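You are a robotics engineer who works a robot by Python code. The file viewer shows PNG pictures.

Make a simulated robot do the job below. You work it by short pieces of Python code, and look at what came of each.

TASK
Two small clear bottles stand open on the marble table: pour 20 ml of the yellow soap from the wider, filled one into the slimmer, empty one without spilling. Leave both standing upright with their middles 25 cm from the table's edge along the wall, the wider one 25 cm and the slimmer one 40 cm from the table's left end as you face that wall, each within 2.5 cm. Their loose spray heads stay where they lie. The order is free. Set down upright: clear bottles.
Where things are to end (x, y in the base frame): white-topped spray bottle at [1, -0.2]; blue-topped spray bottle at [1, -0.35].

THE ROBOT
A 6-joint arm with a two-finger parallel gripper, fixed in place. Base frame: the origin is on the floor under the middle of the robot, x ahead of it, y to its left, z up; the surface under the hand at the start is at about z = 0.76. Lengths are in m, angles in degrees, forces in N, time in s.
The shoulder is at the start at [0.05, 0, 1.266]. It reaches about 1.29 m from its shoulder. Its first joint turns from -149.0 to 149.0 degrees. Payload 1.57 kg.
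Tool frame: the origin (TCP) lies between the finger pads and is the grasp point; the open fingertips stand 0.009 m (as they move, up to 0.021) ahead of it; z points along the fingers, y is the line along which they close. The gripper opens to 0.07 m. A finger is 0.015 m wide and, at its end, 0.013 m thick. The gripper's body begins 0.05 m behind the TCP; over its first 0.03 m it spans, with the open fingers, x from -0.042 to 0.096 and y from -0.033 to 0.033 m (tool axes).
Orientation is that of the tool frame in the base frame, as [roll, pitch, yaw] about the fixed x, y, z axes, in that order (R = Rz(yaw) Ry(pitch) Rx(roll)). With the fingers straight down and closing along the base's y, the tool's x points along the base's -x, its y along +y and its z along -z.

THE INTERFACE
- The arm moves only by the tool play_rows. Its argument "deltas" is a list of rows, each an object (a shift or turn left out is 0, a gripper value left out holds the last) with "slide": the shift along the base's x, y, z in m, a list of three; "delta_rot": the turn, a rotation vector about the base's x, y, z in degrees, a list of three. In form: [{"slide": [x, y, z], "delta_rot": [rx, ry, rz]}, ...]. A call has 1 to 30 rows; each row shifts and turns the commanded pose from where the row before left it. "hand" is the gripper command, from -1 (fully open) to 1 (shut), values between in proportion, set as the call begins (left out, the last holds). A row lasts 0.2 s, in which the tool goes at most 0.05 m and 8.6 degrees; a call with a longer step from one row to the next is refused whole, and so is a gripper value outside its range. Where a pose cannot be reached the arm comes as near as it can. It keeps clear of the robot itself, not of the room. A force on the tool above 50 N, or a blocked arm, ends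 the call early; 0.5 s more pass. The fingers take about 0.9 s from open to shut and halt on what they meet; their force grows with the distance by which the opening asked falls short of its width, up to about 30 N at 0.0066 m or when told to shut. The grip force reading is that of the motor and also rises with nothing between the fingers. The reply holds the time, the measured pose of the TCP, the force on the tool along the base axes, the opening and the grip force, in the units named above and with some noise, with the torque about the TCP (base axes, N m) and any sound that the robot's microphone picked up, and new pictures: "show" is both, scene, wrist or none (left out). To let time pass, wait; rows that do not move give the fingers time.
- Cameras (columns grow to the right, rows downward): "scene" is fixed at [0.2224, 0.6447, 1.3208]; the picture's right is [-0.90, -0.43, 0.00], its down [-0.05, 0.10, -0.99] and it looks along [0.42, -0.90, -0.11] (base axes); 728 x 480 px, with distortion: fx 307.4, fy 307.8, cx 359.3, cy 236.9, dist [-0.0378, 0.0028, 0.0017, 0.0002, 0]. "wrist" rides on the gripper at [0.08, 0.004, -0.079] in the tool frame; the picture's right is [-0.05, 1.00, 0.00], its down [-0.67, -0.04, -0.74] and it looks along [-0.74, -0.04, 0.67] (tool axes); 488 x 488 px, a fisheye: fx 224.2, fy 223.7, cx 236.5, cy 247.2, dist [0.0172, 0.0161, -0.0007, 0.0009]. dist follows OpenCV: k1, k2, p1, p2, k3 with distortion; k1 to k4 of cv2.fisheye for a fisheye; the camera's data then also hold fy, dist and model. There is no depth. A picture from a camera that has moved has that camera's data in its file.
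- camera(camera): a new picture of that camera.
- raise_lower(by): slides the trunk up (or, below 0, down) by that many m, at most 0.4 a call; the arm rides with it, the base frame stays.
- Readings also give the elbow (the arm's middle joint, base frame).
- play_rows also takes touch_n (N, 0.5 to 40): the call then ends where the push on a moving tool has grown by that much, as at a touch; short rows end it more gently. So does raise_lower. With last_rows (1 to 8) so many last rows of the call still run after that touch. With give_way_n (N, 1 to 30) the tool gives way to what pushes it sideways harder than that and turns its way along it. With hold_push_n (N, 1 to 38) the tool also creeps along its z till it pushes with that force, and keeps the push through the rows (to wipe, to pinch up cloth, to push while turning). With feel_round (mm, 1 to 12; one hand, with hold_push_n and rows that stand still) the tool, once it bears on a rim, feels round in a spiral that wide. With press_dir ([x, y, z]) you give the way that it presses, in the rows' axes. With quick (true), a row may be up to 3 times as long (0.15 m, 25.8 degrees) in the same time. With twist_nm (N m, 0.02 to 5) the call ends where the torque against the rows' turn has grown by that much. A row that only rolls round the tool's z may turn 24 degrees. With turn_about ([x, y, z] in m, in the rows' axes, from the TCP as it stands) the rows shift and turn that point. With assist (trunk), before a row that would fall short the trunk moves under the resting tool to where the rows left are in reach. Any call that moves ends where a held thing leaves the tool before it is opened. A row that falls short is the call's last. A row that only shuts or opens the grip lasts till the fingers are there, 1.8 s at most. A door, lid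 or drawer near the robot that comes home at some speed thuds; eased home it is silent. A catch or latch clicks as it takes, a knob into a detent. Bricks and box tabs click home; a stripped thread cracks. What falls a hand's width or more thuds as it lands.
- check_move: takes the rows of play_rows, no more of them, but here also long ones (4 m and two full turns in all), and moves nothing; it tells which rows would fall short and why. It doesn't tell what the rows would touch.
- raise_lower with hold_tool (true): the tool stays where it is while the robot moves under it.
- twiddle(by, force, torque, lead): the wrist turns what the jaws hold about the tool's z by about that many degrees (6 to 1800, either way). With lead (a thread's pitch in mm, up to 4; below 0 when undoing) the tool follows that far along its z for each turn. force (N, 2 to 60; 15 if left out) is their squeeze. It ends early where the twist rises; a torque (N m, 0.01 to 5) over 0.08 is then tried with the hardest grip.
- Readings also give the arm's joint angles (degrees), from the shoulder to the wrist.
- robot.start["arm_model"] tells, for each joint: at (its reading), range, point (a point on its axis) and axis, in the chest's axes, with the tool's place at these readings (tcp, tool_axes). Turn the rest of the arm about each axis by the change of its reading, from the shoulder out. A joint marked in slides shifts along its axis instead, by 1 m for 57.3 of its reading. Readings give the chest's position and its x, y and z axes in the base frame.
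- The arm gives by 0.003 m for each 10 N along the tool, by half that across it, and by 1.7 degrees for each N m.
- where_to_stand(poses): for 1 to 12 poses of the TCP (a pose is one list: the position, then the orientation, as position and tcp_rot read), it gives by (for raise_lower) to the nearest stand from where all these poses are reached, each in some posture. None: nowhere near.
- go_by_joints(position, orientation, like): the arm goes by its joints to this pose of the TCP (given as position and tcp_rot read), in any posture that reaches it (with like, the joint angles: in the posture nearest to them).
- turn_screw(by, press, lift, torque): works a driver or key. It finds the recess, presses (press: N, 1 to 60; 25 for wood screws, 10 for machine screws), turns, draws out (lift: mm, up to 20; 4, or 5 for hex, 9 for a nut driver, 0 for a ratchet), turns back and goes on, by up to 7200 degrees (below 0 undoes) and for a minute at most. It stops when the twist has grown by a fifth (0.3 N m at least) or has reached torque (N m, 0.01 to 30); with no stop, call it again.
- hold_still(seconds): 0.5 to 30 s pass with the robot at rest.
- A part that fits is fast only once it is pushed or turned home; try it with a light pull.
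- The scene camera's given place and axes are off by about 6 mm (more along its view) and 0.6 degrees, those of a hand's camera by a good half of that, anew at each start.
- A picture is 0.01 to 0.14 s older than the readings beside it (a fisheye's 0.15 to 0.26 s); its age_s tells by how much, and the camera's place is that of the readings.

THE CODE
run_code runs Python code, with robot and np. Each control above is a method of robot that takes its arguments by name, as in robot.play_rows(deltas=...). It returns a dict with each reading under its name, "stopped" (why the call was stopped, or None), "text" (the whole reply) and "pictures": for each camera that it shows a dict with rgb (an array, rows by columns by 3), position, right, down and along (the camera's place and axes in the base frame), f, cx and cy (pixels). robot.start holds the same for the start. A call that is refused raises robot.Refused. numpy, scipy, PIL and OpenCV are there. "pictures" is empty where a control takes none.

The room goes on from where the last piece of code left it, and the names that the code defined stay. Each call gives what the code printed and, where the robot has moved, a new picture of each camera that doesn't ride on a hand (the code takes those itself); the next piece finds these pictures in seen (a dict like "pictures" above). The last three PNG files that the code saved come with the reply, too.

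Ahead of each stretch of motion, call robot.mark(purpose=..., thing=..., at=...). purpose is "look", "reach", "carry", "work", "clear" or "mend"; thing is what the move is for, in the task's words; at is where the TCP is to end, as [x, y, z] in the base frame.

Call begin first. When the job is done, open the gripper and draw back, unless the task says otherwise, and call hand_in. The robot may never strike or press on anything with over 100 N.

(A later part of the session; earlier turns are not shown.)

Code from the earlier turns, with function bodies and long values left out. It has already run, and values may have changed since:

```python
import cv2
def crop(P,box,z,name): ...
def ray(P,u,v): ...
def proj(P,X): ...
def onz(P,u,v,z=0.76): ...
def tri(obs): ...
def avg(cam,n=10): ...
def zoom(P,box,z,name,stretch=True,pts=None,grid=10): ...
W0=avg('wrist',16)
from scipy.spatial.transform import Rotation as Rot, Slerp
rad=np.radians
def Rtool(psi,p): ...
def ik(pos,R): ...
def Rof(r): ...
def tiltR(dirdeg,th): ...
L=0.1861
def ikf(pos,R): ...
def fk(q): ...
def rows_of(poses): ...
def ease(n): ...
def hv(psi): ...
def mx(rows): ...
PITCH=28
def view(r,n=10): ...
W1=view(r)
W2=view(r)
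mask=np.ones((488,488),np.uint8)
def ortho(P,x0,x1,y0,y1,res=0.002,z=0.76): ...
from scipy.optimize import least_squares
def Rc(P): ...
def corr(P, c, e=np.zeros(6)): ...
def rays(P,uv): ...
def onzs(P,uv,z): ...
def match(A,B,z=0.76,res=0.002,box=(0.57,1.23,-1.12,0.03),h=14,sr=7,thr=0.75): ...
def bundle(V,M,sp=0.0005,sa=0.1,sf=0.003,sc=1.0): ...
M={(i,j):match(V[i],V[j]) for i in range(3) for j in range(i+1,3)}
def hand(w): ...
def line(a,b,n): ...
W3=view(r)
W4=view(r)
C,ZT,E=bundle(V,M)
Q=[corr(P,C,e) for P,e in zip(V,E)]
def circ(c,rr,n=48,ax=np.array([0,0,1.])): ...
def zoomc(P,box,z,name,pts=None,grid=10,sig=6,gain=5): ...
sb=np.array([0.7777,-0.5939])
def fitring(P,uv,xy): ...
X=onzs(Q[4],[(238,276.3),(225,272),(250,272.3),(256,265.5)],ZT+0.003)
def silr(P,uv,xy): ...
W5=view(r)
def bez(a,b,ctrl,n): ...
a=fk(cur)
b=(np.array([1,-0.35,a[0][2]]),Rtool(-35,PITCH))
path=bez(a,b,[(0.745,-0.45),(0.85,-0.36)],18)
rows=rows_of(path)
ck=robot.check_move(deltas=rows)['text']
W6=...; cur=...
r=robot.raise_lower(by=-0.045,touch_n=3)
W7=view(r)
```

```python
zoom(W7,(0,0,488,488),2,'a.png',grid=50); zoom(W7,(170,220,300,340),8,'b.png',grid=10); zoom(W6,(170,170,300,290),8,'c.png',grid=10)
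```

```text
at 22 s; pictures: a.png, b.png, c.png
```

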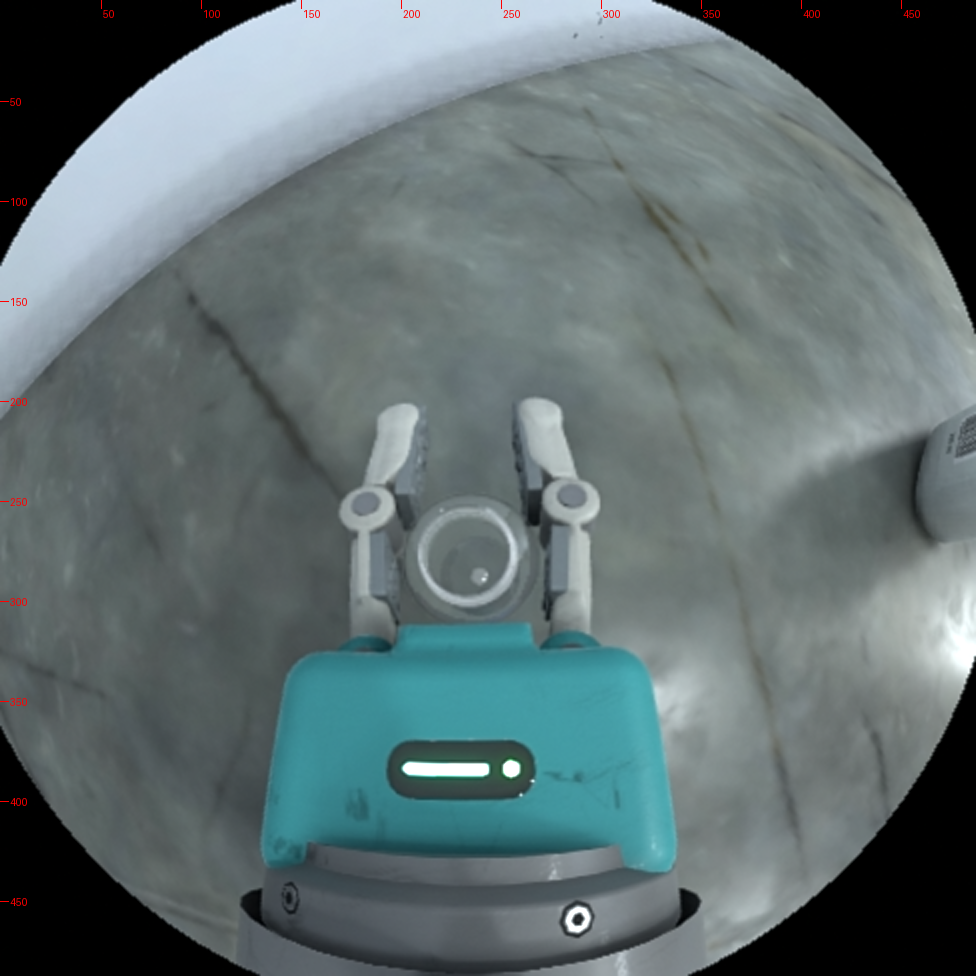

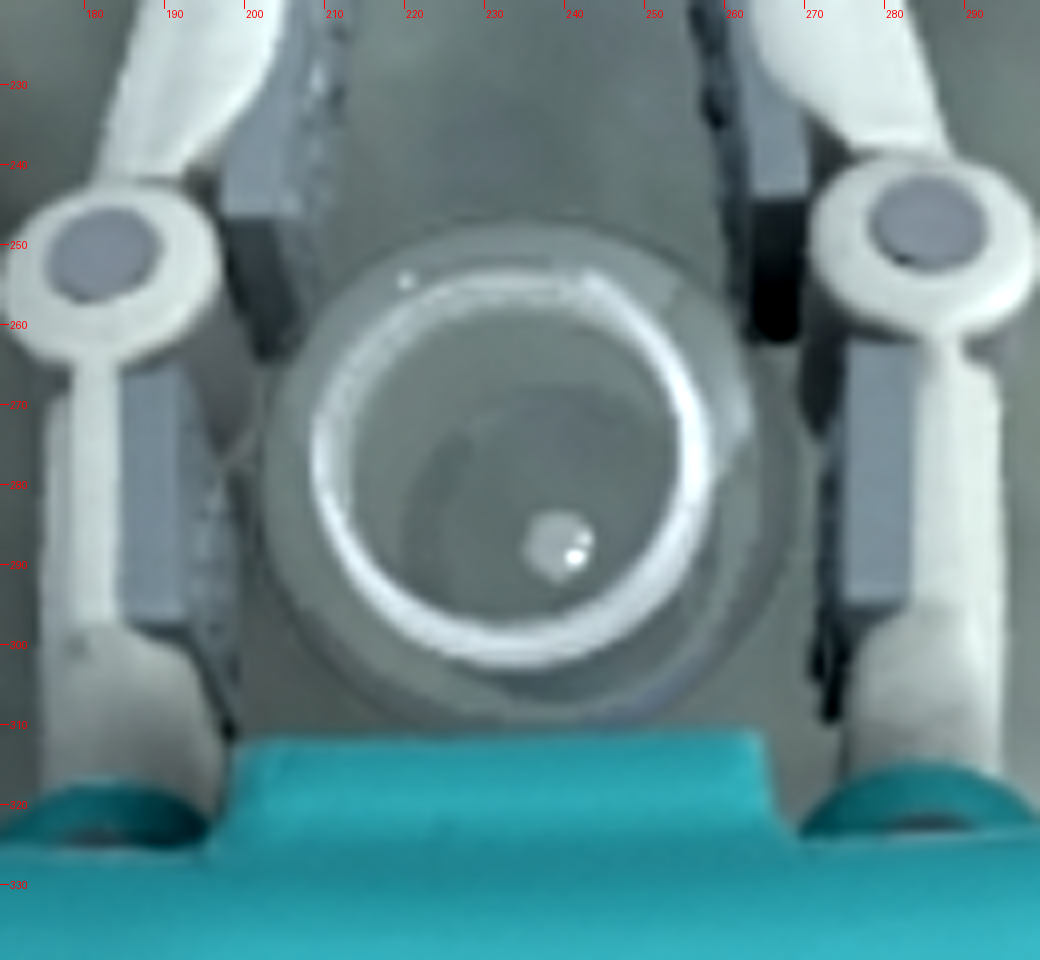

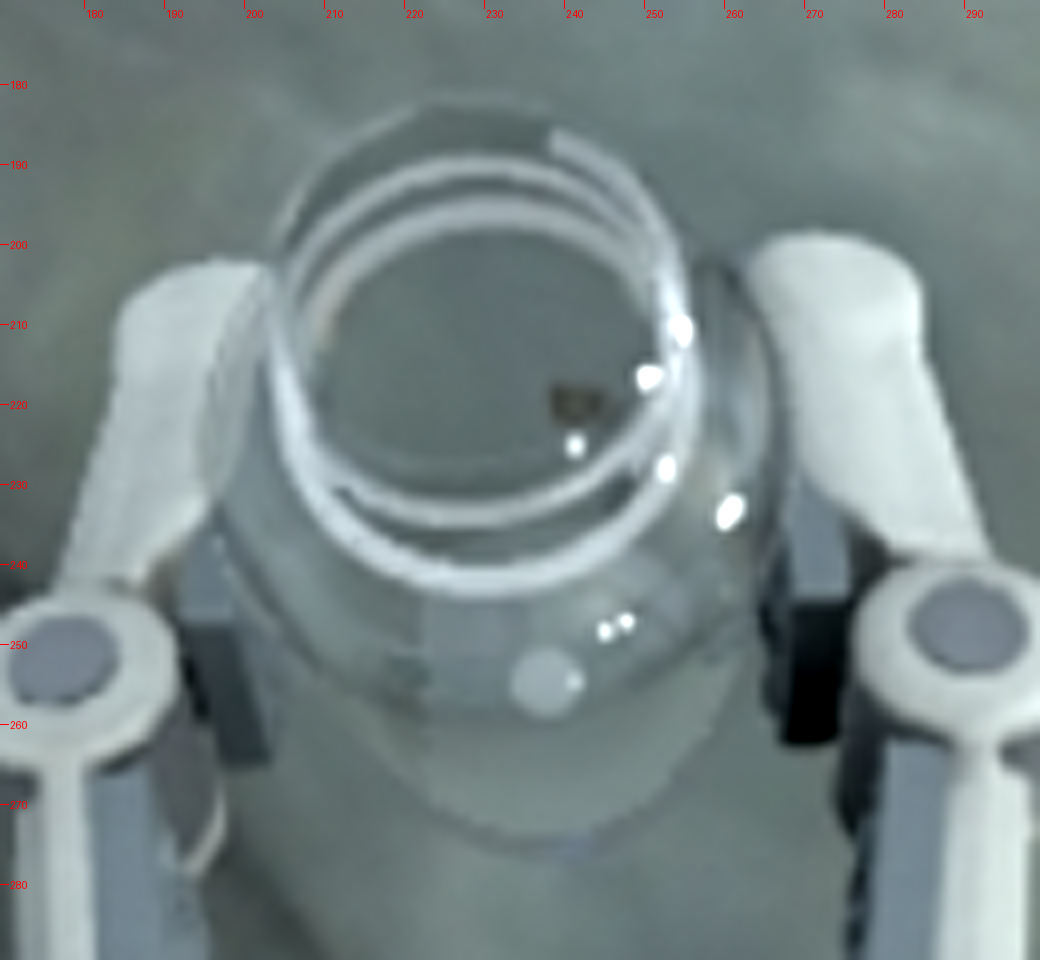

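```python
P=corr(W7,C)
print('dot',onzs(P,[(239.3,287.6)],0.7599),'mouth',onzs(P,[(233.3,277.5)],0.838))
print('bottom ring r',np.linalg.norm(onzs(P,[(219.7,287),(240,268),(259,287),(240,307)],0.761)[:,:2]-onzs(P,[(239.3,287.6)],0.7599)[0,:2],axis=1))
def toolcam(P,c=None):
    r=P['r']; R=Rof(r); Qq=corr(P,C if c is None else c); Qq['position']=R.T@(Qq['position']-r['position'])
    for k in('right','down','along'): Qq[k]=R.T@Qq[k]
    return Qq
def onx(T,uv,x):
    d=rays(T,uv); return T['position']+d*((x-T['position'][0])/d[:,0])[:,None]
for Pp in (W4,W5,W6,W7): T=toolcam(Pp); print(T['position'],T['along'])
print('W7 pad top',onx(T,[(211.5,202),(204,246.3),(256.3,200),(263.3,244)],0.0075))
print('W7 pad low',onx(T,[(207.5,264.5),(263,262)],-0.0075))
print('W7 knuckle',onx(T,[(182.3,251.3),(285.5,247)],0.009),'tip',onx(T,[(188.3,209),(280.3,205.5)],0.0075))
print('W6 knuckle',onx(T,[(177.3,252.2),(291,247.7)],0.009),'tip',onx(T,[(184,210),(284.8,206)],0.0075))
print('W4 pad top',onx(T,[(188,208),(175.5,254.3),(281.5,203),(293,249.5)],0.0075))
S7=avg('scene',12); zoom(S7,(265,285,325,345),14,'a.png',grid=5)
```

```text
dot [[ 0.9811 -0.3379  0.7599]] mouth [[ 0.9803 -0.338   0.838 ]]
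bottom ring r [0.014  0.0141 0.014  0.0139]
[ 0.0806  0.0048 -0.0791] [-0.7459 -0.038   0.665 ]
[ 0.0807  0.0045 -0.0791] [-0.7467 -0.0359  0.6642]
[ 0.0816  0.0052 -0.0783] [-0.7461 -0.0376  0.6648]
[ 0.0804  0.0061 -0.0784] [-0.747  -0.0402  0.6636]
W7 pad top [[ 0.0075 -0.0112  0.02  ]
 [ 0.0075 -0.0121 -0.0125]
 [ 0.0075  0.0132  0.0198]
 [ 0.0075  0.0141 -0.0125]]
W7 pad low [[-0.0075 -0.013  -0.0113]
 [-0.0075  0.0146 -0.011 ]]
W7 knuckle [[ 0.009  -0.0212 -0.0162]
 [ 0.009   0.0233 -0.0161]] tip [[ 0.0075 -0.0235  0.0151]
 [ 0.0075  0.0256  0.0143]]
W6 knuckle [[ 0.009  -0.0234 -0.0166]
 [ 0.009   0.0256 -0.0167]] tip [[ 0.0075 -0.0258  0.0145]
 [ 0.0075  0.0279  0.0138]]
W4 pad top [[ 0.0075 -0.0238  0.016 ]
 [ 0.0075 -0.0247 -0.0165]
 [ 0.0075  0.0265  0.0165]
 [ 0.0075  0.0268 -0.0164]]
at 22 s; pictures: a.png
```

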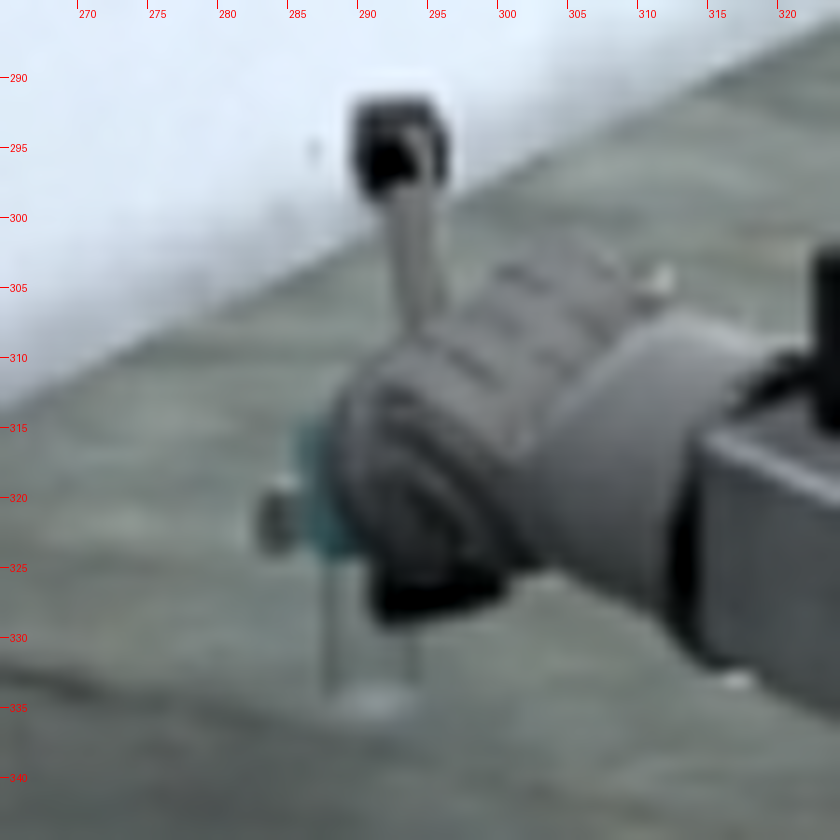

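```python
cur=ikf(r['position'],Rof(r))
tgt=np.array([0.9812,-0.3376,0])-0.005*hv(-35); p2=32.0; tgt[2]=cur[2]-L*np.sin(rad(p2)); print(tgt)
robot.mark(purpose='mend',thing='slimmer empty bottle',at=tgt.tolist())
r=robot.play_rows(deltas=[{}],hand=hand(0.046))
b=(tgt,Rtool(-35,p2))
r=robot.play_rows(deltas=rows_of(line(fk(cur),b,5))); print(r['text']); cur=ikf(*b)
W8=view(r); zoom(W8,(170,170,300,290),8,'b.png',grid=10,pts=proj(corr(W8,C),[[0.9811,-0.3379,z] for z in (0.76,0.8428)]))
```

```text
[ 0.9771 -0.3347  0.8017]
t: 24.0
position: [0.9765, -0.3346, 0.8016]
tcp_rot: [-179.6, -58.3, -35.1]
wrist_force: [-0.5, 0.8, 0.7]
moment: [0.01, 0.0, 0.03]
gripper_width: 0.0461
finger_force: 0.1
joint angles: [17.1, 0.0, 10.2, 10.0, -26.1, -35.8, -148.6]
elbow: [0.7517, -0.2167, 0.903]
joints allow a turn about the tool's z of: [320.0, -20.0]
trunk travel left (down, up): [-0.396, 0.574]
chest position: [0.0007, -0.0005, 0.8994]
chest axes: [[1.0, 0.0, -0.0001], [0.0, 1.0, 0.0], [0.0001, 0.0, 1.0]]
at 24 s; pictures: scene, b.png
```

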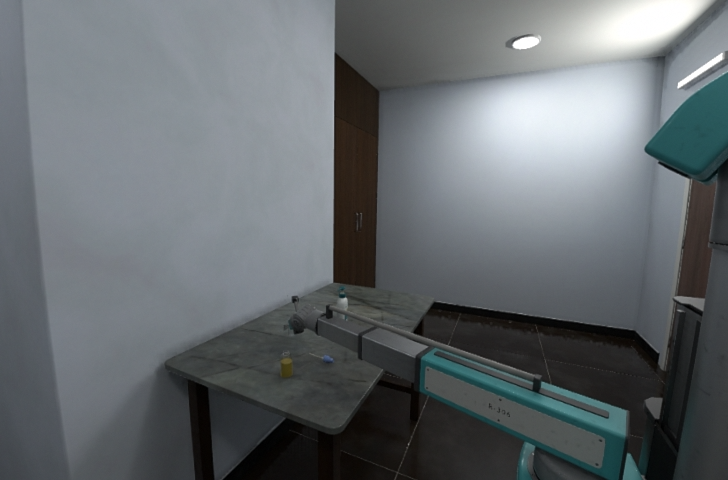

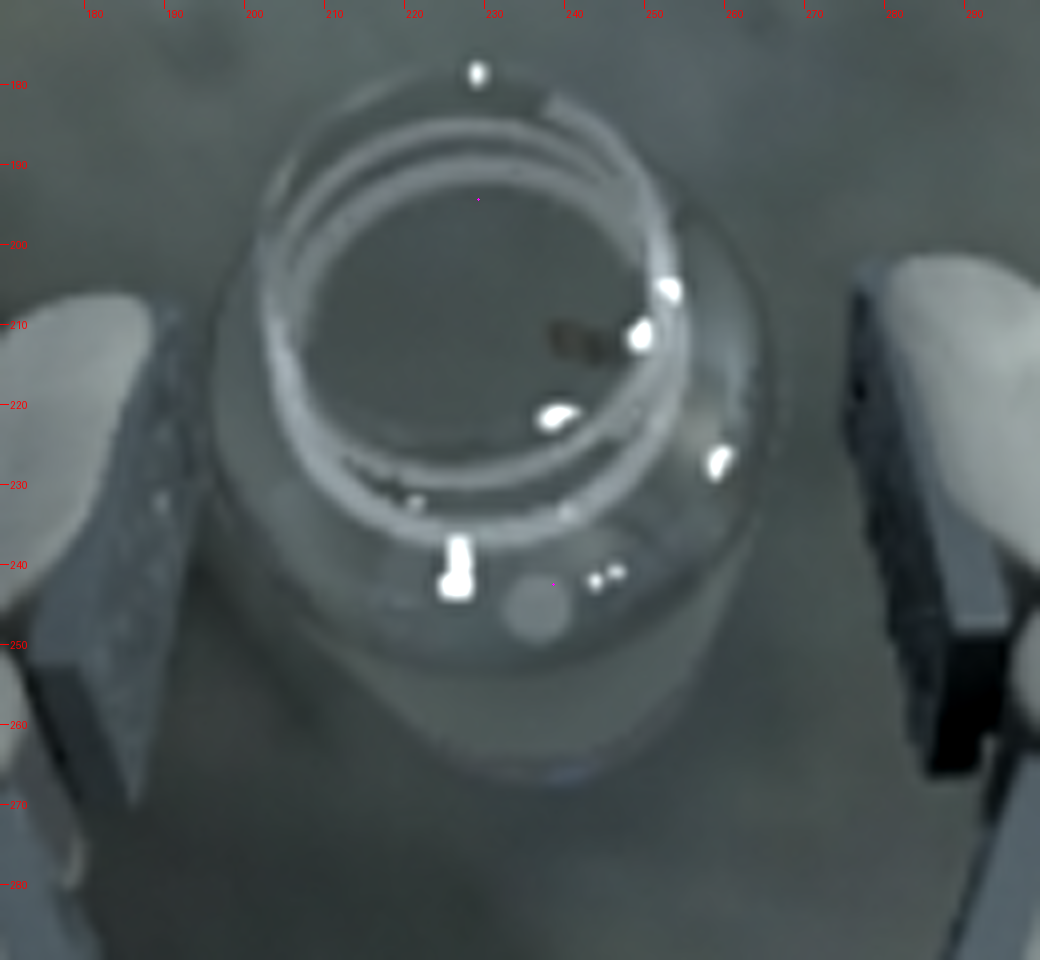

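```python
r=robot.play_rows(deltas=[{}],hand=hand(0.024)); print(r['gripper_width'],r['finger_force'],r['position'])
W9=view(r); d=onzs(corr(W8,C),[(236.7,245.5)],0.7599)[0]; print(d)
zoom(W9,(170,170,300,290),8,'a.png',grid=10)
a=fk(cur); b=(np.array([1,-0.35,a[0][2]])-0.003*hv(-35),a[1])
robot.mark(purpose='mend',thing='slimmer empty bottle',at=b[0].tolist())
r=robot.raise_lower(by=0.008); print(r['gripper_width'],r['finger_force'],r['position'],r['stopped'])
if r['stopped'] is None:
    r=robot.play_rows(deltas=rows_of(line(a,b,4))); cur=ikf(*b); print(r['gripper_width'],r['finger_force'],r['position'],r['stopped'])
if r['stopped'] is None:
    r=robot.raise_lower(by=-0.008); print(r['text'])
W10=view(r); zoom(W10,(170,170,300,290),8,'b.png',grid=10)
```

```text
0.0298 17.3 [0.9763, -0.334, 0.8016]
[ 0.9803 -0.3356  0.7599]
0.0298 18.1 [0.977, -0.3353, 0.81] None
0.0298 17.6 [0.9978, -0.3477, 0.81] None
t: 28.1
position: [0.9982, -0.348, 0.8021]
tcp_rot: [179.5, -58.1, -34.5]
wrist_force: [-0.4, 0.0, 1.0]
moment: [-0.02, 0.03, -0.02]
gripper_width: 0.0298
finger_force: 17.1
joint angles: [17.5, 0.0, 10.9, 10.7, -25.7, -36.0, -149.5]
elbow: [0.7716, -0.2256, 0.9011]
trunk travel left (down, up): [-0.396, 0.574]
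chest position: [0.0008, 0.0005, 0.9004]
chest axes: [[1.0, 0.0, -0.0001], [0.0, 1.0, 0.0], [0.0001, 0.0, 1.0]]
at 28 s; pictures: scene, a.png, b.png
```

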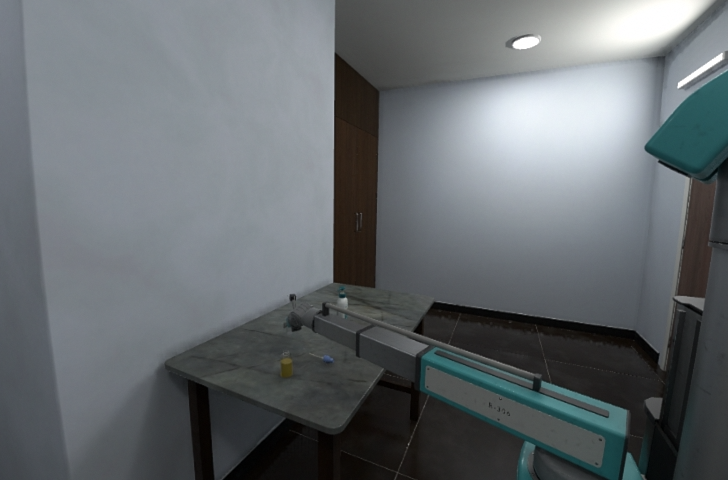

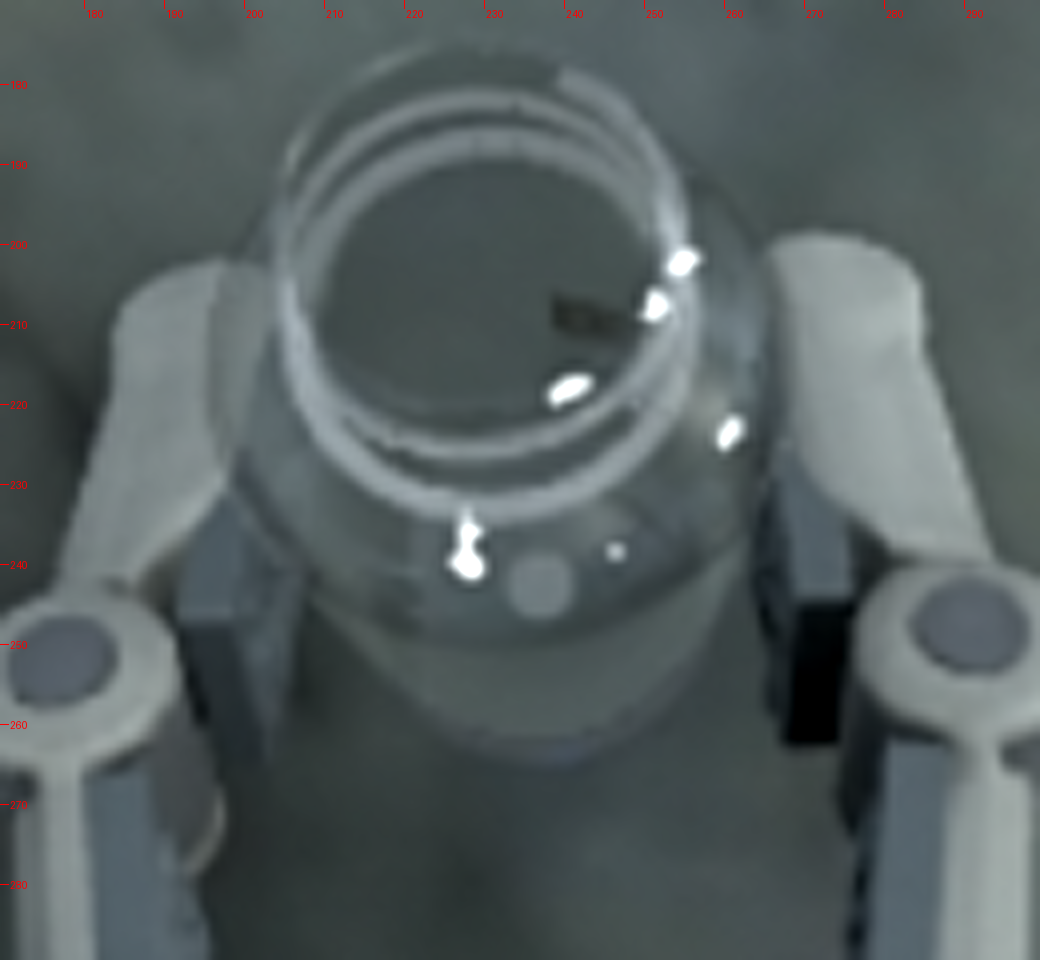

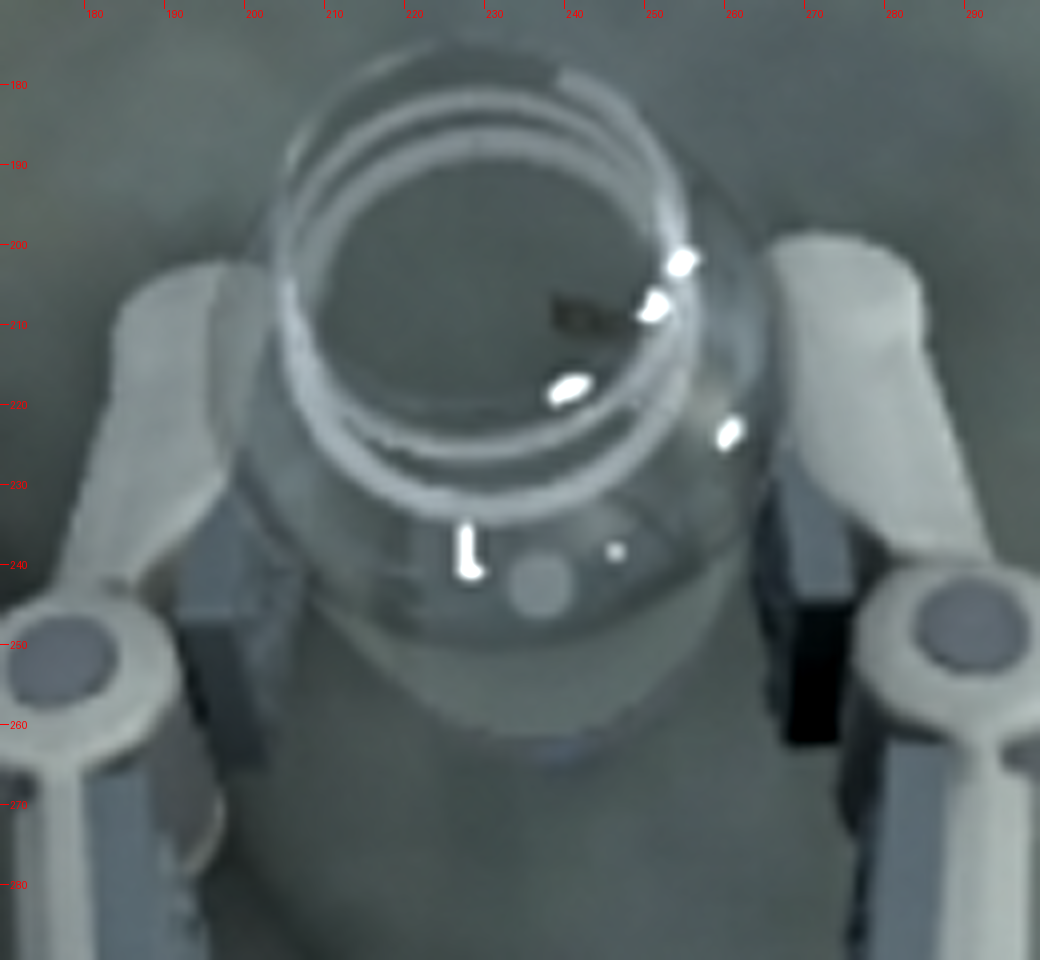

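```python
robot.mark(purpose='clear',thing='slimmer empty bottle',at=(b[0]+[0,0,0.09]).tolist())
r=robot.play_rows(deltas=[{}],hand=hand(0.064)); print(r['position'],r['tcp_rot'],r['gripper_width'])
W11=view(r)
r=robot.raise_lower(by=0.09); cur[2]+=0.09; print(r['text'])
W12=view(r)
zoomc(W11,(185,165,280,275),9,'a.png',sig=3,gain=10); zoom(W12,(0,0,488,488),2,'b.png',grid=50)
zoom(W1,(92,382,134,418),20,'c.png',grid=5)
```

```text
[0.9983, -0.3481, 0.8021] [179.5, -58.1, -34.4] 0.0638
t: 30.7
position: [0.996, -0.3474, 0.892]
tcp_rot: [180.0, -58.2, -34.8]
wrist_force: [-0.1, 0.8, -0.1]
moment: [-0.01, -0.01, -0.01]
gripper_width: 0.0638
finger_force: 0.2
joint angles: [17.5, 0.0, 10.9, 10.7, -25.6, -35.8, -149.4]
elbow: [0.7722, -0.2273, 0.9911]
trunk travel left (down, up): [-0.486, 0.484]
chest position: [0.0007, 0.0006, 0.9898]
chest axes: [[1.0, 0.0, -0.0002], [0.0, 1.0, 0.0], [0.0002, 0.0, 1.0]]
at 31 s; pictures: scene, a.png, b.png, c.png
```

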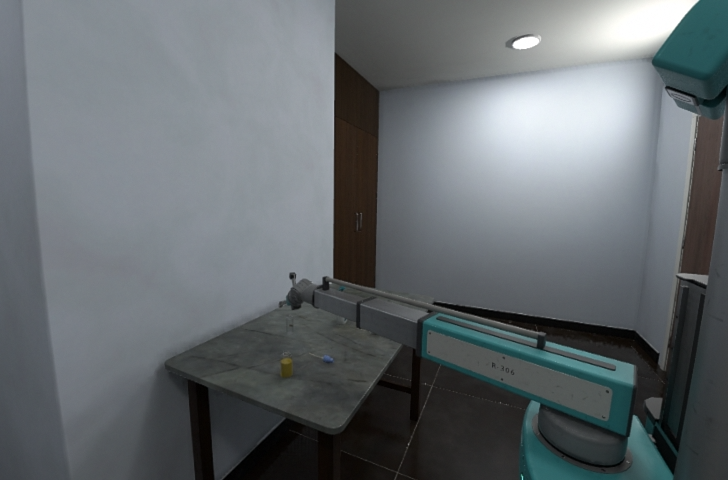

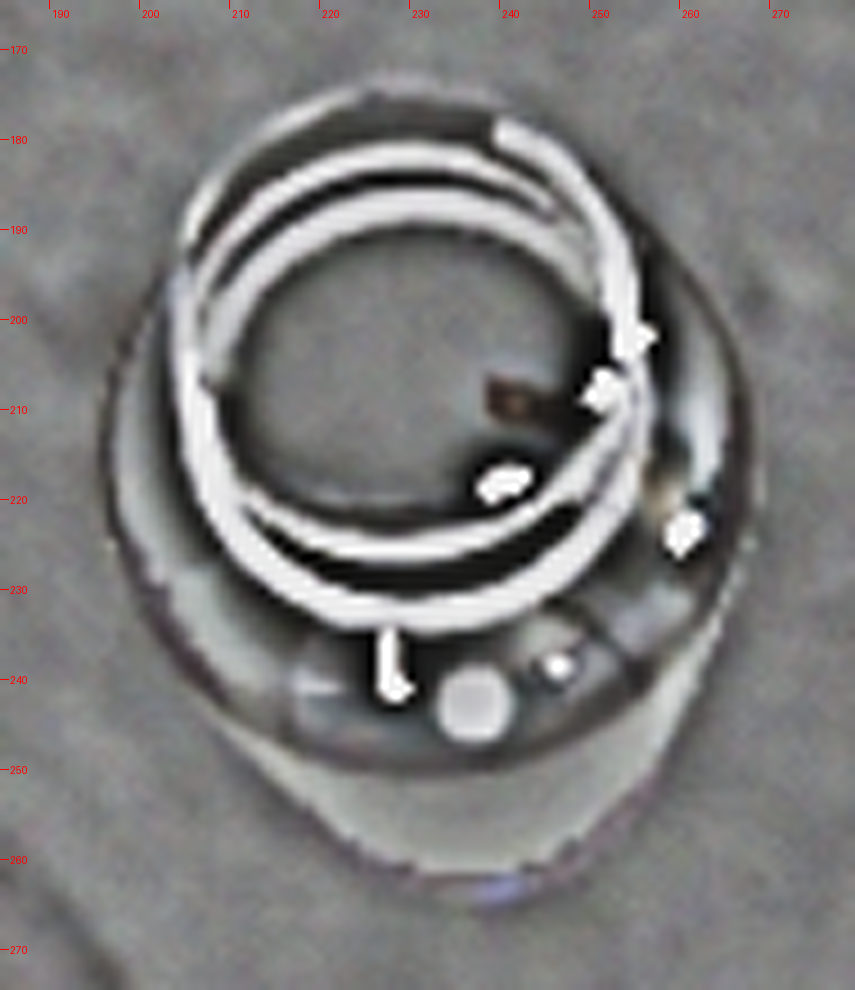

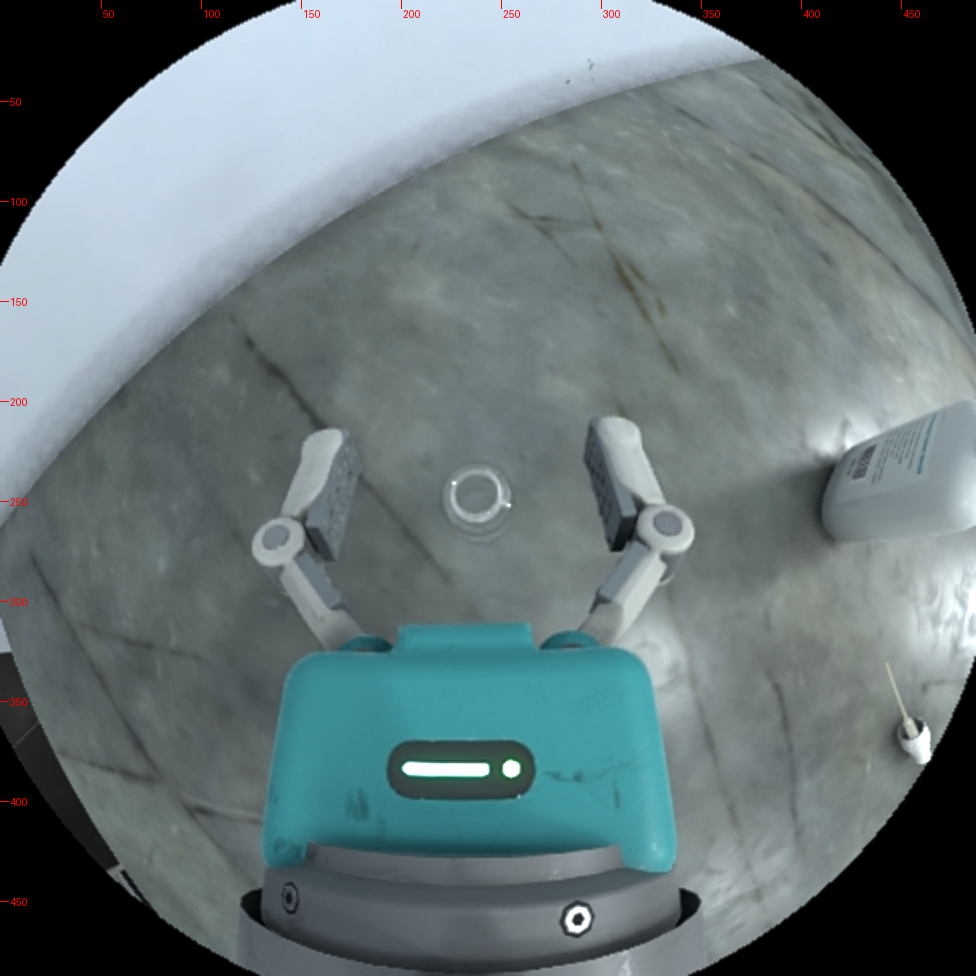

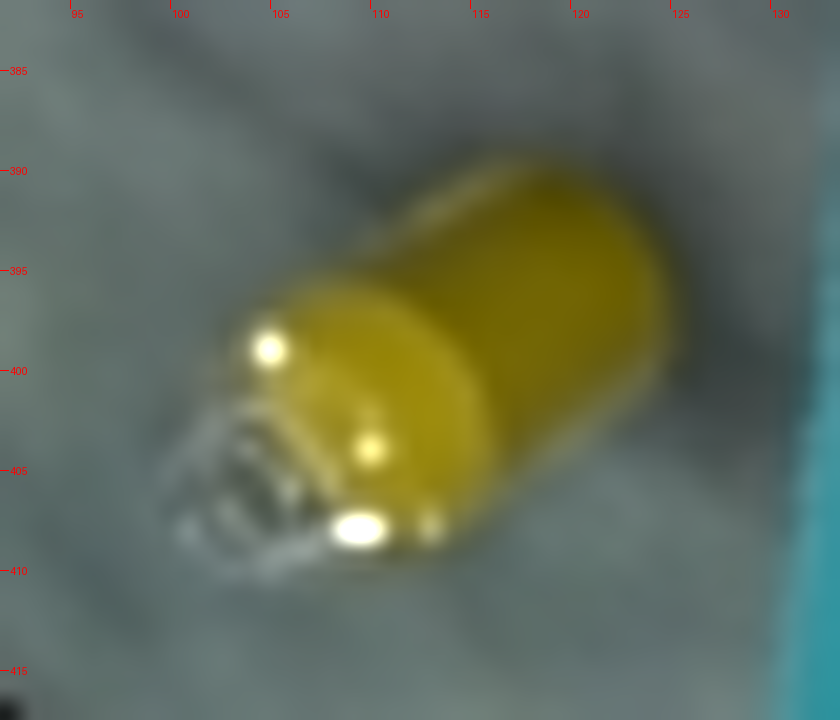

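```python
cv2.fillPoly(mask,[np.array([(160,165),(305,165),(305,320),(160,320)])],0)
V=[W0,W1,W2,W3,W4,W6,W7,W8,W11,W12]
for j in range(5,10):
    for i in [0,1,2]+list(range(5,j)):
        M[(i,j)]=match(corr(V[i],C),corr(V[j],C),z=ZT,res=0.0016,box=(0.72,1.23,-0.7,-0.05))
print({k:len(v) for k,v in M.items()})
C,ZT,E=bundle(V,M,sp=0.0007,sa=0.15)
Q=[corr(P,C,e) for P,e in zip(V,E)]
print('dot0',tri([(Q[0],88.5,190),(Q[2],237.3,221.3),(Q[4],238.1,253.7)]))
sb=onzs(Q[8],[(237.1,242.8)],ZT+0.002)[0,:2]; print('slim',sb)
print('rim',fitring(Q[8],[(205.2,191),(208,184.5),(216,177.5),(222,175.2),(229,174.2),(238,175.8),(240.3,218),(231,220.3),(223,219.8)],sb))
print('shoulder',fitring(Q[8],[(195.8,214),(198,203),(198,228),(268.7,215),(265,202),(231,251),(255.5,241.5)],sb))
print('sil',silr(Q[8],[(210,247),(217,254),(264.5,235),(260.5,245)],sb))
print('wide liquid',tri([(Q[0],312.3,200),(Q[1],110.3,402.3)]))
print('wide base',tri([(Q[0],306,187),(Q[1],119,396)]))
X=tri([(Q[0],312.3,200),(Q[1],110.3,402.3)])[0]
print(proj(Q[1],[[X[0],X[1],z] for z in (0.83,0.84,0.85,0.86)]))
```

```text
{(0, 1): 148, (0, 2): 167, (1, 2): 247, (0, 3): 124, (1, 3): 248, (2, 3): 312, (0, 4): 114, (1, 4): 114, (2, 4): 179, (3, 4): 150, (0, 5): 2, (1, 5): 78, (2, 5): 50, (0, 6): 0, (1, 6): 80, (2, 6): 65, (5, 6): 160, (0, 7): 0, (1, 7): 85, (2, 7): 81, (5, 7): 142, (6, 7): 165, (0, 8): 0, (1, 8): 80, (2, 8): 71, (5, 8): 147, (6, 8): 176, (7, 8): 174, (0, 9): 10, (1, 9): 65, (2, 9): 43, (5, 9): 166, (6, 9): 132, (7, 9): 119, (8, 9): 118}
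med 0.023616052047167102 c [ 0.0011  0.0011 -0.0026 -0.0024  0.0011  0.0039 -0.0002 -0.4495  0.0192] z 0.75932599819026 
sd [0.0007 0.0008 0.0022 0.001  0.001  0.0017 0.0004 0.1337 0.1431 0.0021]
[[-0.0001  0.      0.0001 -0.0003 -0.0025  0.0017]
 [-0.0008  0.0005 -0.     -0.0003  0.0003  0.0015]
 [-0.0002 -0.0008 -0.001   0.0004 -0.0008  0.0002]
 [ 0.001   0.0006 -0.      0.0008  0.0004  0.0014]
 [-0.0002 -0.0001 -0.0012  0.0006 -0.0008 -0.0004]
 [-0.0016 -0.     -0.0001  0.0014 -0.0045 -0.0065]
 [ 0.0005  0.0007  0.0008 -0.0011 -0.0004  0.0001]
 [ 0.0011 -0.001   0.0006 -0.005  -0.0001  0.0013]
 [ 0.0006  0.0011 -0.0002  0.0007  0.0008  0.0004]
 [-0.0003 -0.001   0.0012  0.0023  0.0018  0.0005]]
dot0 (array([ 0.7769, -0.5937,  0.7614]), [array([0., 0.]), array([0., 0.]), array([ 0.2, -0. ])])
slim [ 1.0011 -0.3511]
rim (array([0.8449, 0.0085]), array([-0.2396,  0.0091,  0.0712,  0.033 ,  0.0527,  0.0108,  0.1813,
       -0.0037, -0.1149]))
shoulder (array([0.8254, 0.0153]), array([-0.0561,  0.2106, -0.1628,  0.1517, -0.1989,  0.1834, -0.1279]))
sil [-0.0158 -0.0156  0.0158  0.0157]
wide liquid (array([ 0.8148, -0.0916,  0.8077]), [array([-0.2, -0.3]), array([-0.3,  0.1])])
wide base (array([ 0.8148, -0.0927,  0.762 ]), [array([0.2, 0.3]), array([ 0.2, -0. ])])
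[[105.1957 405.5851]
 [102.9354 407.0915]
 [100.6129 408.6341]
 [ 98.2261 410.2141]]
at 31 s; pictures: none, as the robot has not moved
```

```python
wb=np.array([0.8148,-0.092]); ZG=0.797
robot.mark(purpose='reach',thing='wider filled bottle',at=[*(wb-0.004*hv(-35)[:2]),ZG])
a=fk(cur); pb=np.array([*wb,cur[2]-L*np.sin(rad(PITCH))])-0.055*hv(-35); b=(pb,Rtool(-35,PITCH)); qb=ikf(*b)
rows=rows_of([fk(cur+(qb-cur)*s) for s in ease(14)]); print(mx(rows),qb)
r=robot.play_rows(deltas=rows); cur=qb; print(r['position'],r['tcp_rot'],r['stopped'],pb)
W13=view(r)
dz=ZG-pb[2]; r=robot.raise_lower(by=float(dz)); cur[2]+=dz; print(r['text'])
W14=view(r)
zoom(W13,(190,135,280,245),9,'a.png'); zoom(W14,(170,70,290,220),7,'b.png')
```

```text
(np.float64(0.039939023385883426), np.float64(0.648845962208396)) [  -3.3054    0.5861    0.9903  -49.377   -46.1427 -120.7247]
[0.7684, -0.06, 0.904] [179.7, -61.7, -34.8] None [ 0.7697 -0.0605  0.9029]
t: 35.5
position: [0.7688, -0.0617, 0.7973]
tcp_rot: [-179.8, -62.0, -35.0]
wrist_force: [0.0, -0.7, -0.5]
moment: [-0.01, 0.0, 0.0]
gripper_width: 0.0638
finger_force: 0.0
joint angles: [-3.3, 0.0, 3.1, 2.9, -49.3, -46.1, -120.7]
elbow: [0.5344, 0.0259, 0.8833]
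trunk travel left (down, up): [-0.38, 0.59]
chest position: [-0.0, -0.0005, 0.885]
chest axes: [[1.0, 0.0, -0.0001], [0.0, 1.0, 0.0], [0.0001, 0.0, 1.0]]
at 35 s; pictures: scene, a.png, b.png
```

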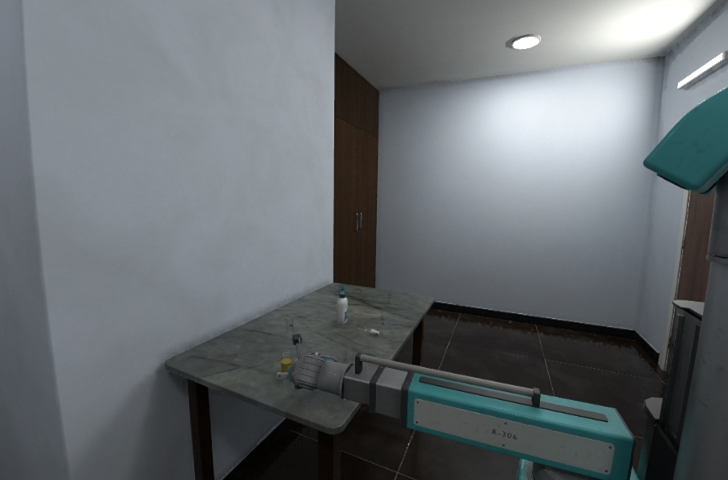

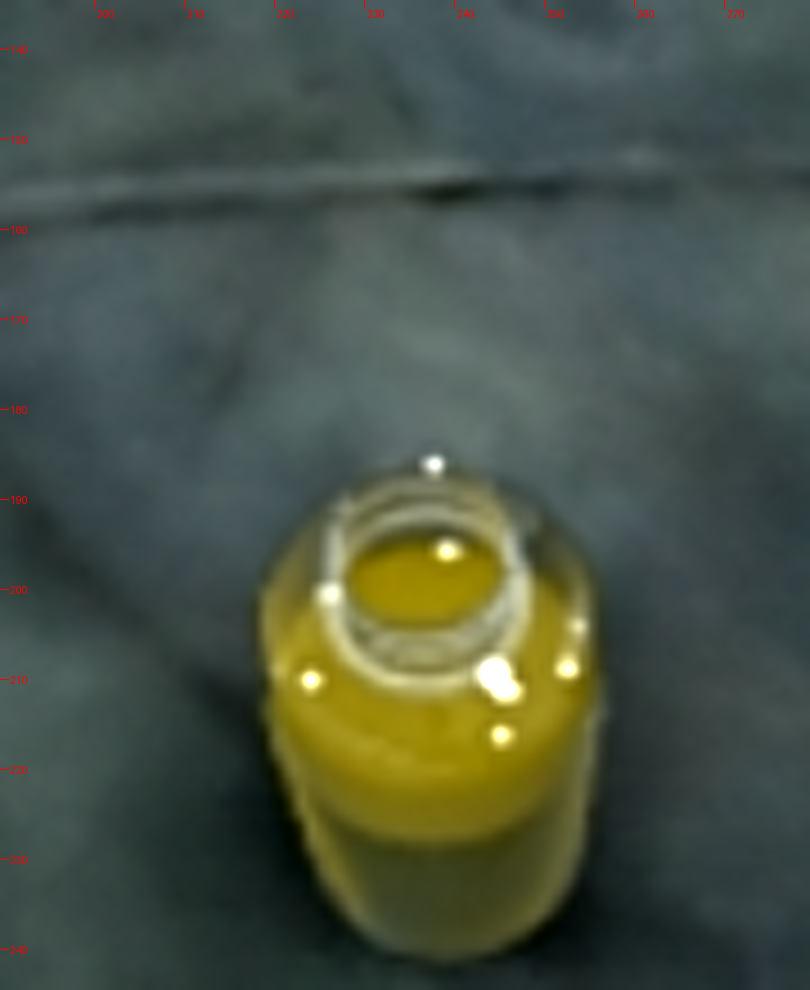

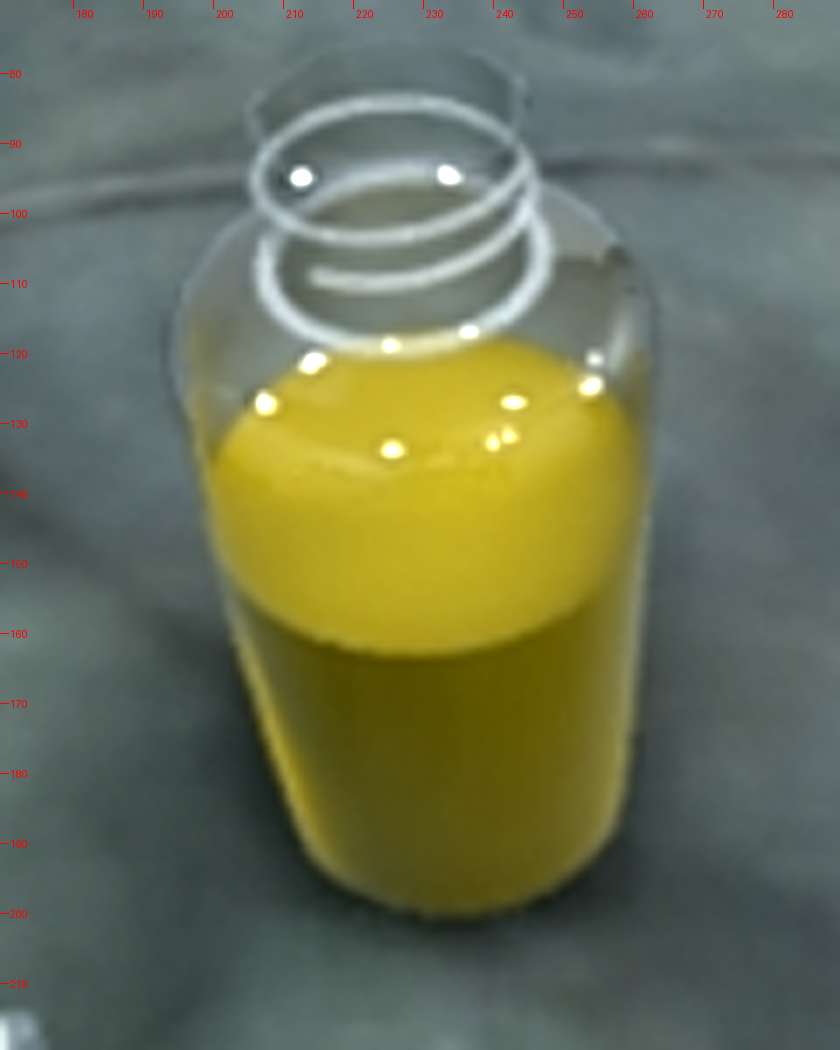

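```python
V+= [W13,W14]
for j in (10,11):
    for i in [0,1,2,5,9]+list(range(10,j)):
        M[(i,j)]=match(Q[i] if i<10 else corr(V[i],C),corr(V[j],C),z=ZT,res=0.0016,box=(0.57,1.2,-0.55,0.04))
print({k:len(v) for k,v in M.items() if k[1]>9})
C,ZT,E=bundle(V,M,sp=0.0008,sa=0.15)
Q=[corr(P,C,e) for P,e in zip(V,E)]
liq14=[(228,163.2),(215,161.3),(206,156),(200.5,147),(200,137),(204,129.5),(240,117.8),(248,120.5),(258,128.5),(260.5,140),(255,153),(245,160)]
liq13=[(237.5,228.2),(228,225.8),(247,225.3),(222.5,220),(253,219.5),(222,204.5),(251,200)]
def fitcirc(obs,x0):
    def f(x): return np.concatenate([np.linalg.norm(onzs(P,uv,x[2])[:,:2]-x[:2],axis=1)-x[3] for P,uv in obs])
    s=least_squares(f,x0); return s.x,(s.fun*1000).round(1)
print('liquid',fitcirc([(Q[11],liq14),(Q[10],liq13)],[.815,-.092,.808,.018]))
print('base',fitcirc([(Q[11],[(236,200.3),(225,199),(217,194.7),(247,197.5),(255,191.5)]),(Q[10],[(239,241),(231,239.2),(226,235),(247,238.8),(252.5,233.5)])],[.815,-.092,.76,.018]))
print('collar',fitcirc([(Q[11],[(207.5,108),(225.5,119),(247,105.5),(228,94),(212,115),(241,114.5)]),(Q[10],[(226.3,201),(236.5,210.5),(247.5,201),(237,192)])],[.815,-.092,.82,.009]))
zoomc(W14,(185,65,275,170),9,'a.png',sig=3,gain=10); zoom(W14,(0,0,488,488),2,'b.png',grid=50)
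```

```text
{(0, 10): 41, (1, 10): 122, (2, 10): 109, (5, 10): 89, (9, 10): 107, (0, 11): 12, (1, 11): 116, (2, 11): 88, (5, 11): 60, (9, 11): 69, (10, 11): 216}
med 0.024826321334160184 c [ 0.0007  0.0008 -0.002  -0.0029  0.0011  0.0027 -0.     -0.4152  0.1606] z 0.7590281099068646 
sd [0.0006 0.0008 0.0021 0.0009 0.0009 0.0013 0.0003 0.1039 0.1125 0.002 ]
[[-0.0002  0.      0.0003  0.0005 -0.0031  0.0025]
 [-0.0009  0.0006  0.0002 -0.0004  0.      0.0016]
 [-0.0002 -0.0009 -0.0008  0.0005 -0.0011  0.0002]
 [ 0.001   0.0006  0.0002  0.0008  0.0001  0.0015]
 [-0.0001 -0.0001 -0.001   0.0007 -0.0011 -0.0004]
 [-0.0018  0.0001  0.      0.0012 -0.0047 -0.0064]
 [ 0.0004  0.0008  0.001  -0.0012 -0.0005  0.0001]
 [ 0.001  -0.001   0.0008 -0.005  -0.0001  0.0012]
 [ 0.0005  0.0011 -0.      0.0006  0.0007  0.0004]
 [-0.0004 -0.0009  0.0014  0.0022  0.0018  0.0005]
 [ 0.0018 -0.0006 -0.0011  0.0006  0.0017 -0.0004]
 [-0.0011  0.0003 -0.0011  0.0001 -0.0012  0.0008]]
liquid (array([ 0.8156, -0.0928,  0.8063,  0.0179]), array([ 0.1,  0.3,  0.2, -0.2,  0. ,  0. ,  0.2,  0.1,  0. , -0.6, -0.1,
        0.2,  0.2,  0.2, -0.2, -0.3, -0.2, -0.4,  0.3]))
base (array([ 0.8157, -0.0928,  0.7612,  0.019 ]), array([-0. , -0.1, -0.2,  0.1,  0.2,  0. ,  0.2,  0.1, -0.1, -0.2]))
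collar (array([ 0.8144, -0.0924,  0.8323,  0.0094]), array([ 0.1,  0.2,  0. ,  0.2, -0.1,  0.1,  0.1, -0.3, -0. , -0.2]))
at 35 s; pictures: a.png, b.png
```

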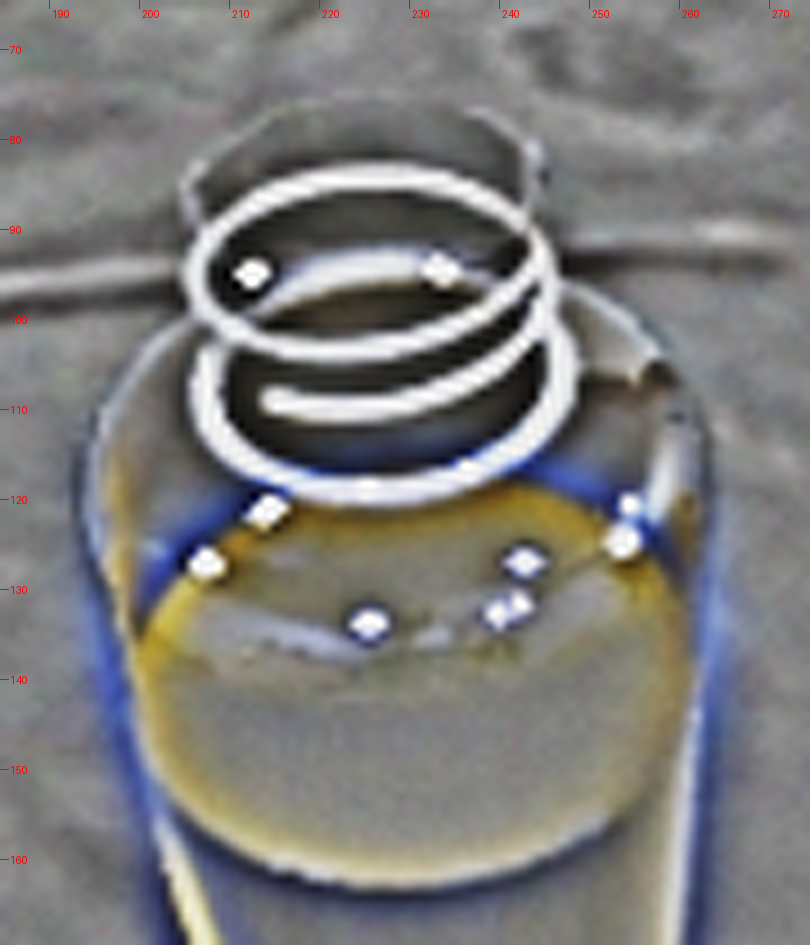

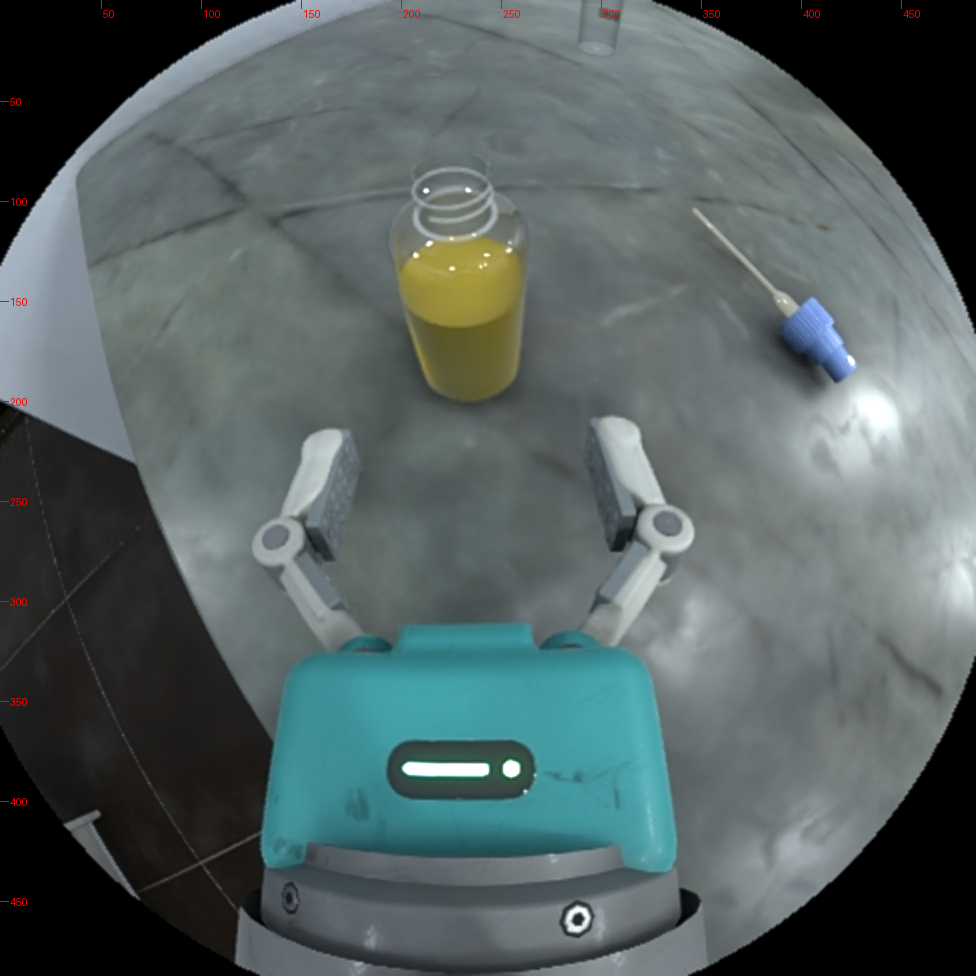

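```python
wb=np.array([0.8155,-0.0927])
print('rim',fitring(Q[11],[(205,86),(207,82.5),(214,77.8),(226,75.3),(237,76.7),(244,82),(233.5,95),(212.5,95.3)],wb))
print('collar',fitring(Q[11],[(207.5,108),(225.5,119),(247,105.5),(228,94),(212,115),(241,114.5)],wb))
print('sil',silr(Q[11],[(193.8,120),(263.3,116),(198,142),(261.8,145),(206,172),(259.8,172)],wb))
a=fk(cur); b=(np.array([*wb,a[0][2]])-0.003*hv(-35),a[1])
r=robot.play_rows(deltas=rows_of(line(a,b,7))); cur=ikf(*b); print(r['text'])
W15=view(r)
zoom(W15,(160,150,310,300),7,'a.png')
```

```text
rim (array([0.844 , 0.0087]), array([-0.032 , -0.0411, -0.1117, -0.1446,  0.163 ,  0.3094,  0.0498,
       -0.1929]))
collar (array([0.8315, 0.0096]), array([-0.3252,  0.1247,  0.2885,  0.086 , -0.3902,  0.2162]))
sil [-0.0171  0.018  -0.0182  0.0183 -0.0189  0.0185]
t: 37.1
position: [0.8117, -0.0917, 0.7969]
tcp_rot: [-179.9, -61.9, -35.1]
wrist_force: [-0.3, 0.0, 0.4]
moment: [-0.02, 0.01, 0.0]
gripper_width: 0.0638
finger_force: 0.0
joint angles: [-0.2, 0.0, 4.3, 4.2, -47.1, -43.9, -123.7]
elbow: [0.5787, 0.0019, 0.8856]
joints allow a turn about the tool's z of: [290.0, -50.0]
trunk travel left (down, up): [-0.38, 0.59]
chest position: [-0.0, -0.0005, 0.885]
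chest axes: [[1.0, 0.0, -0.0001], [0.0, 1.0, 0.0], [0.0001, 0.0, 1.0]]
at 37 s; pictures: scene, a.png
```

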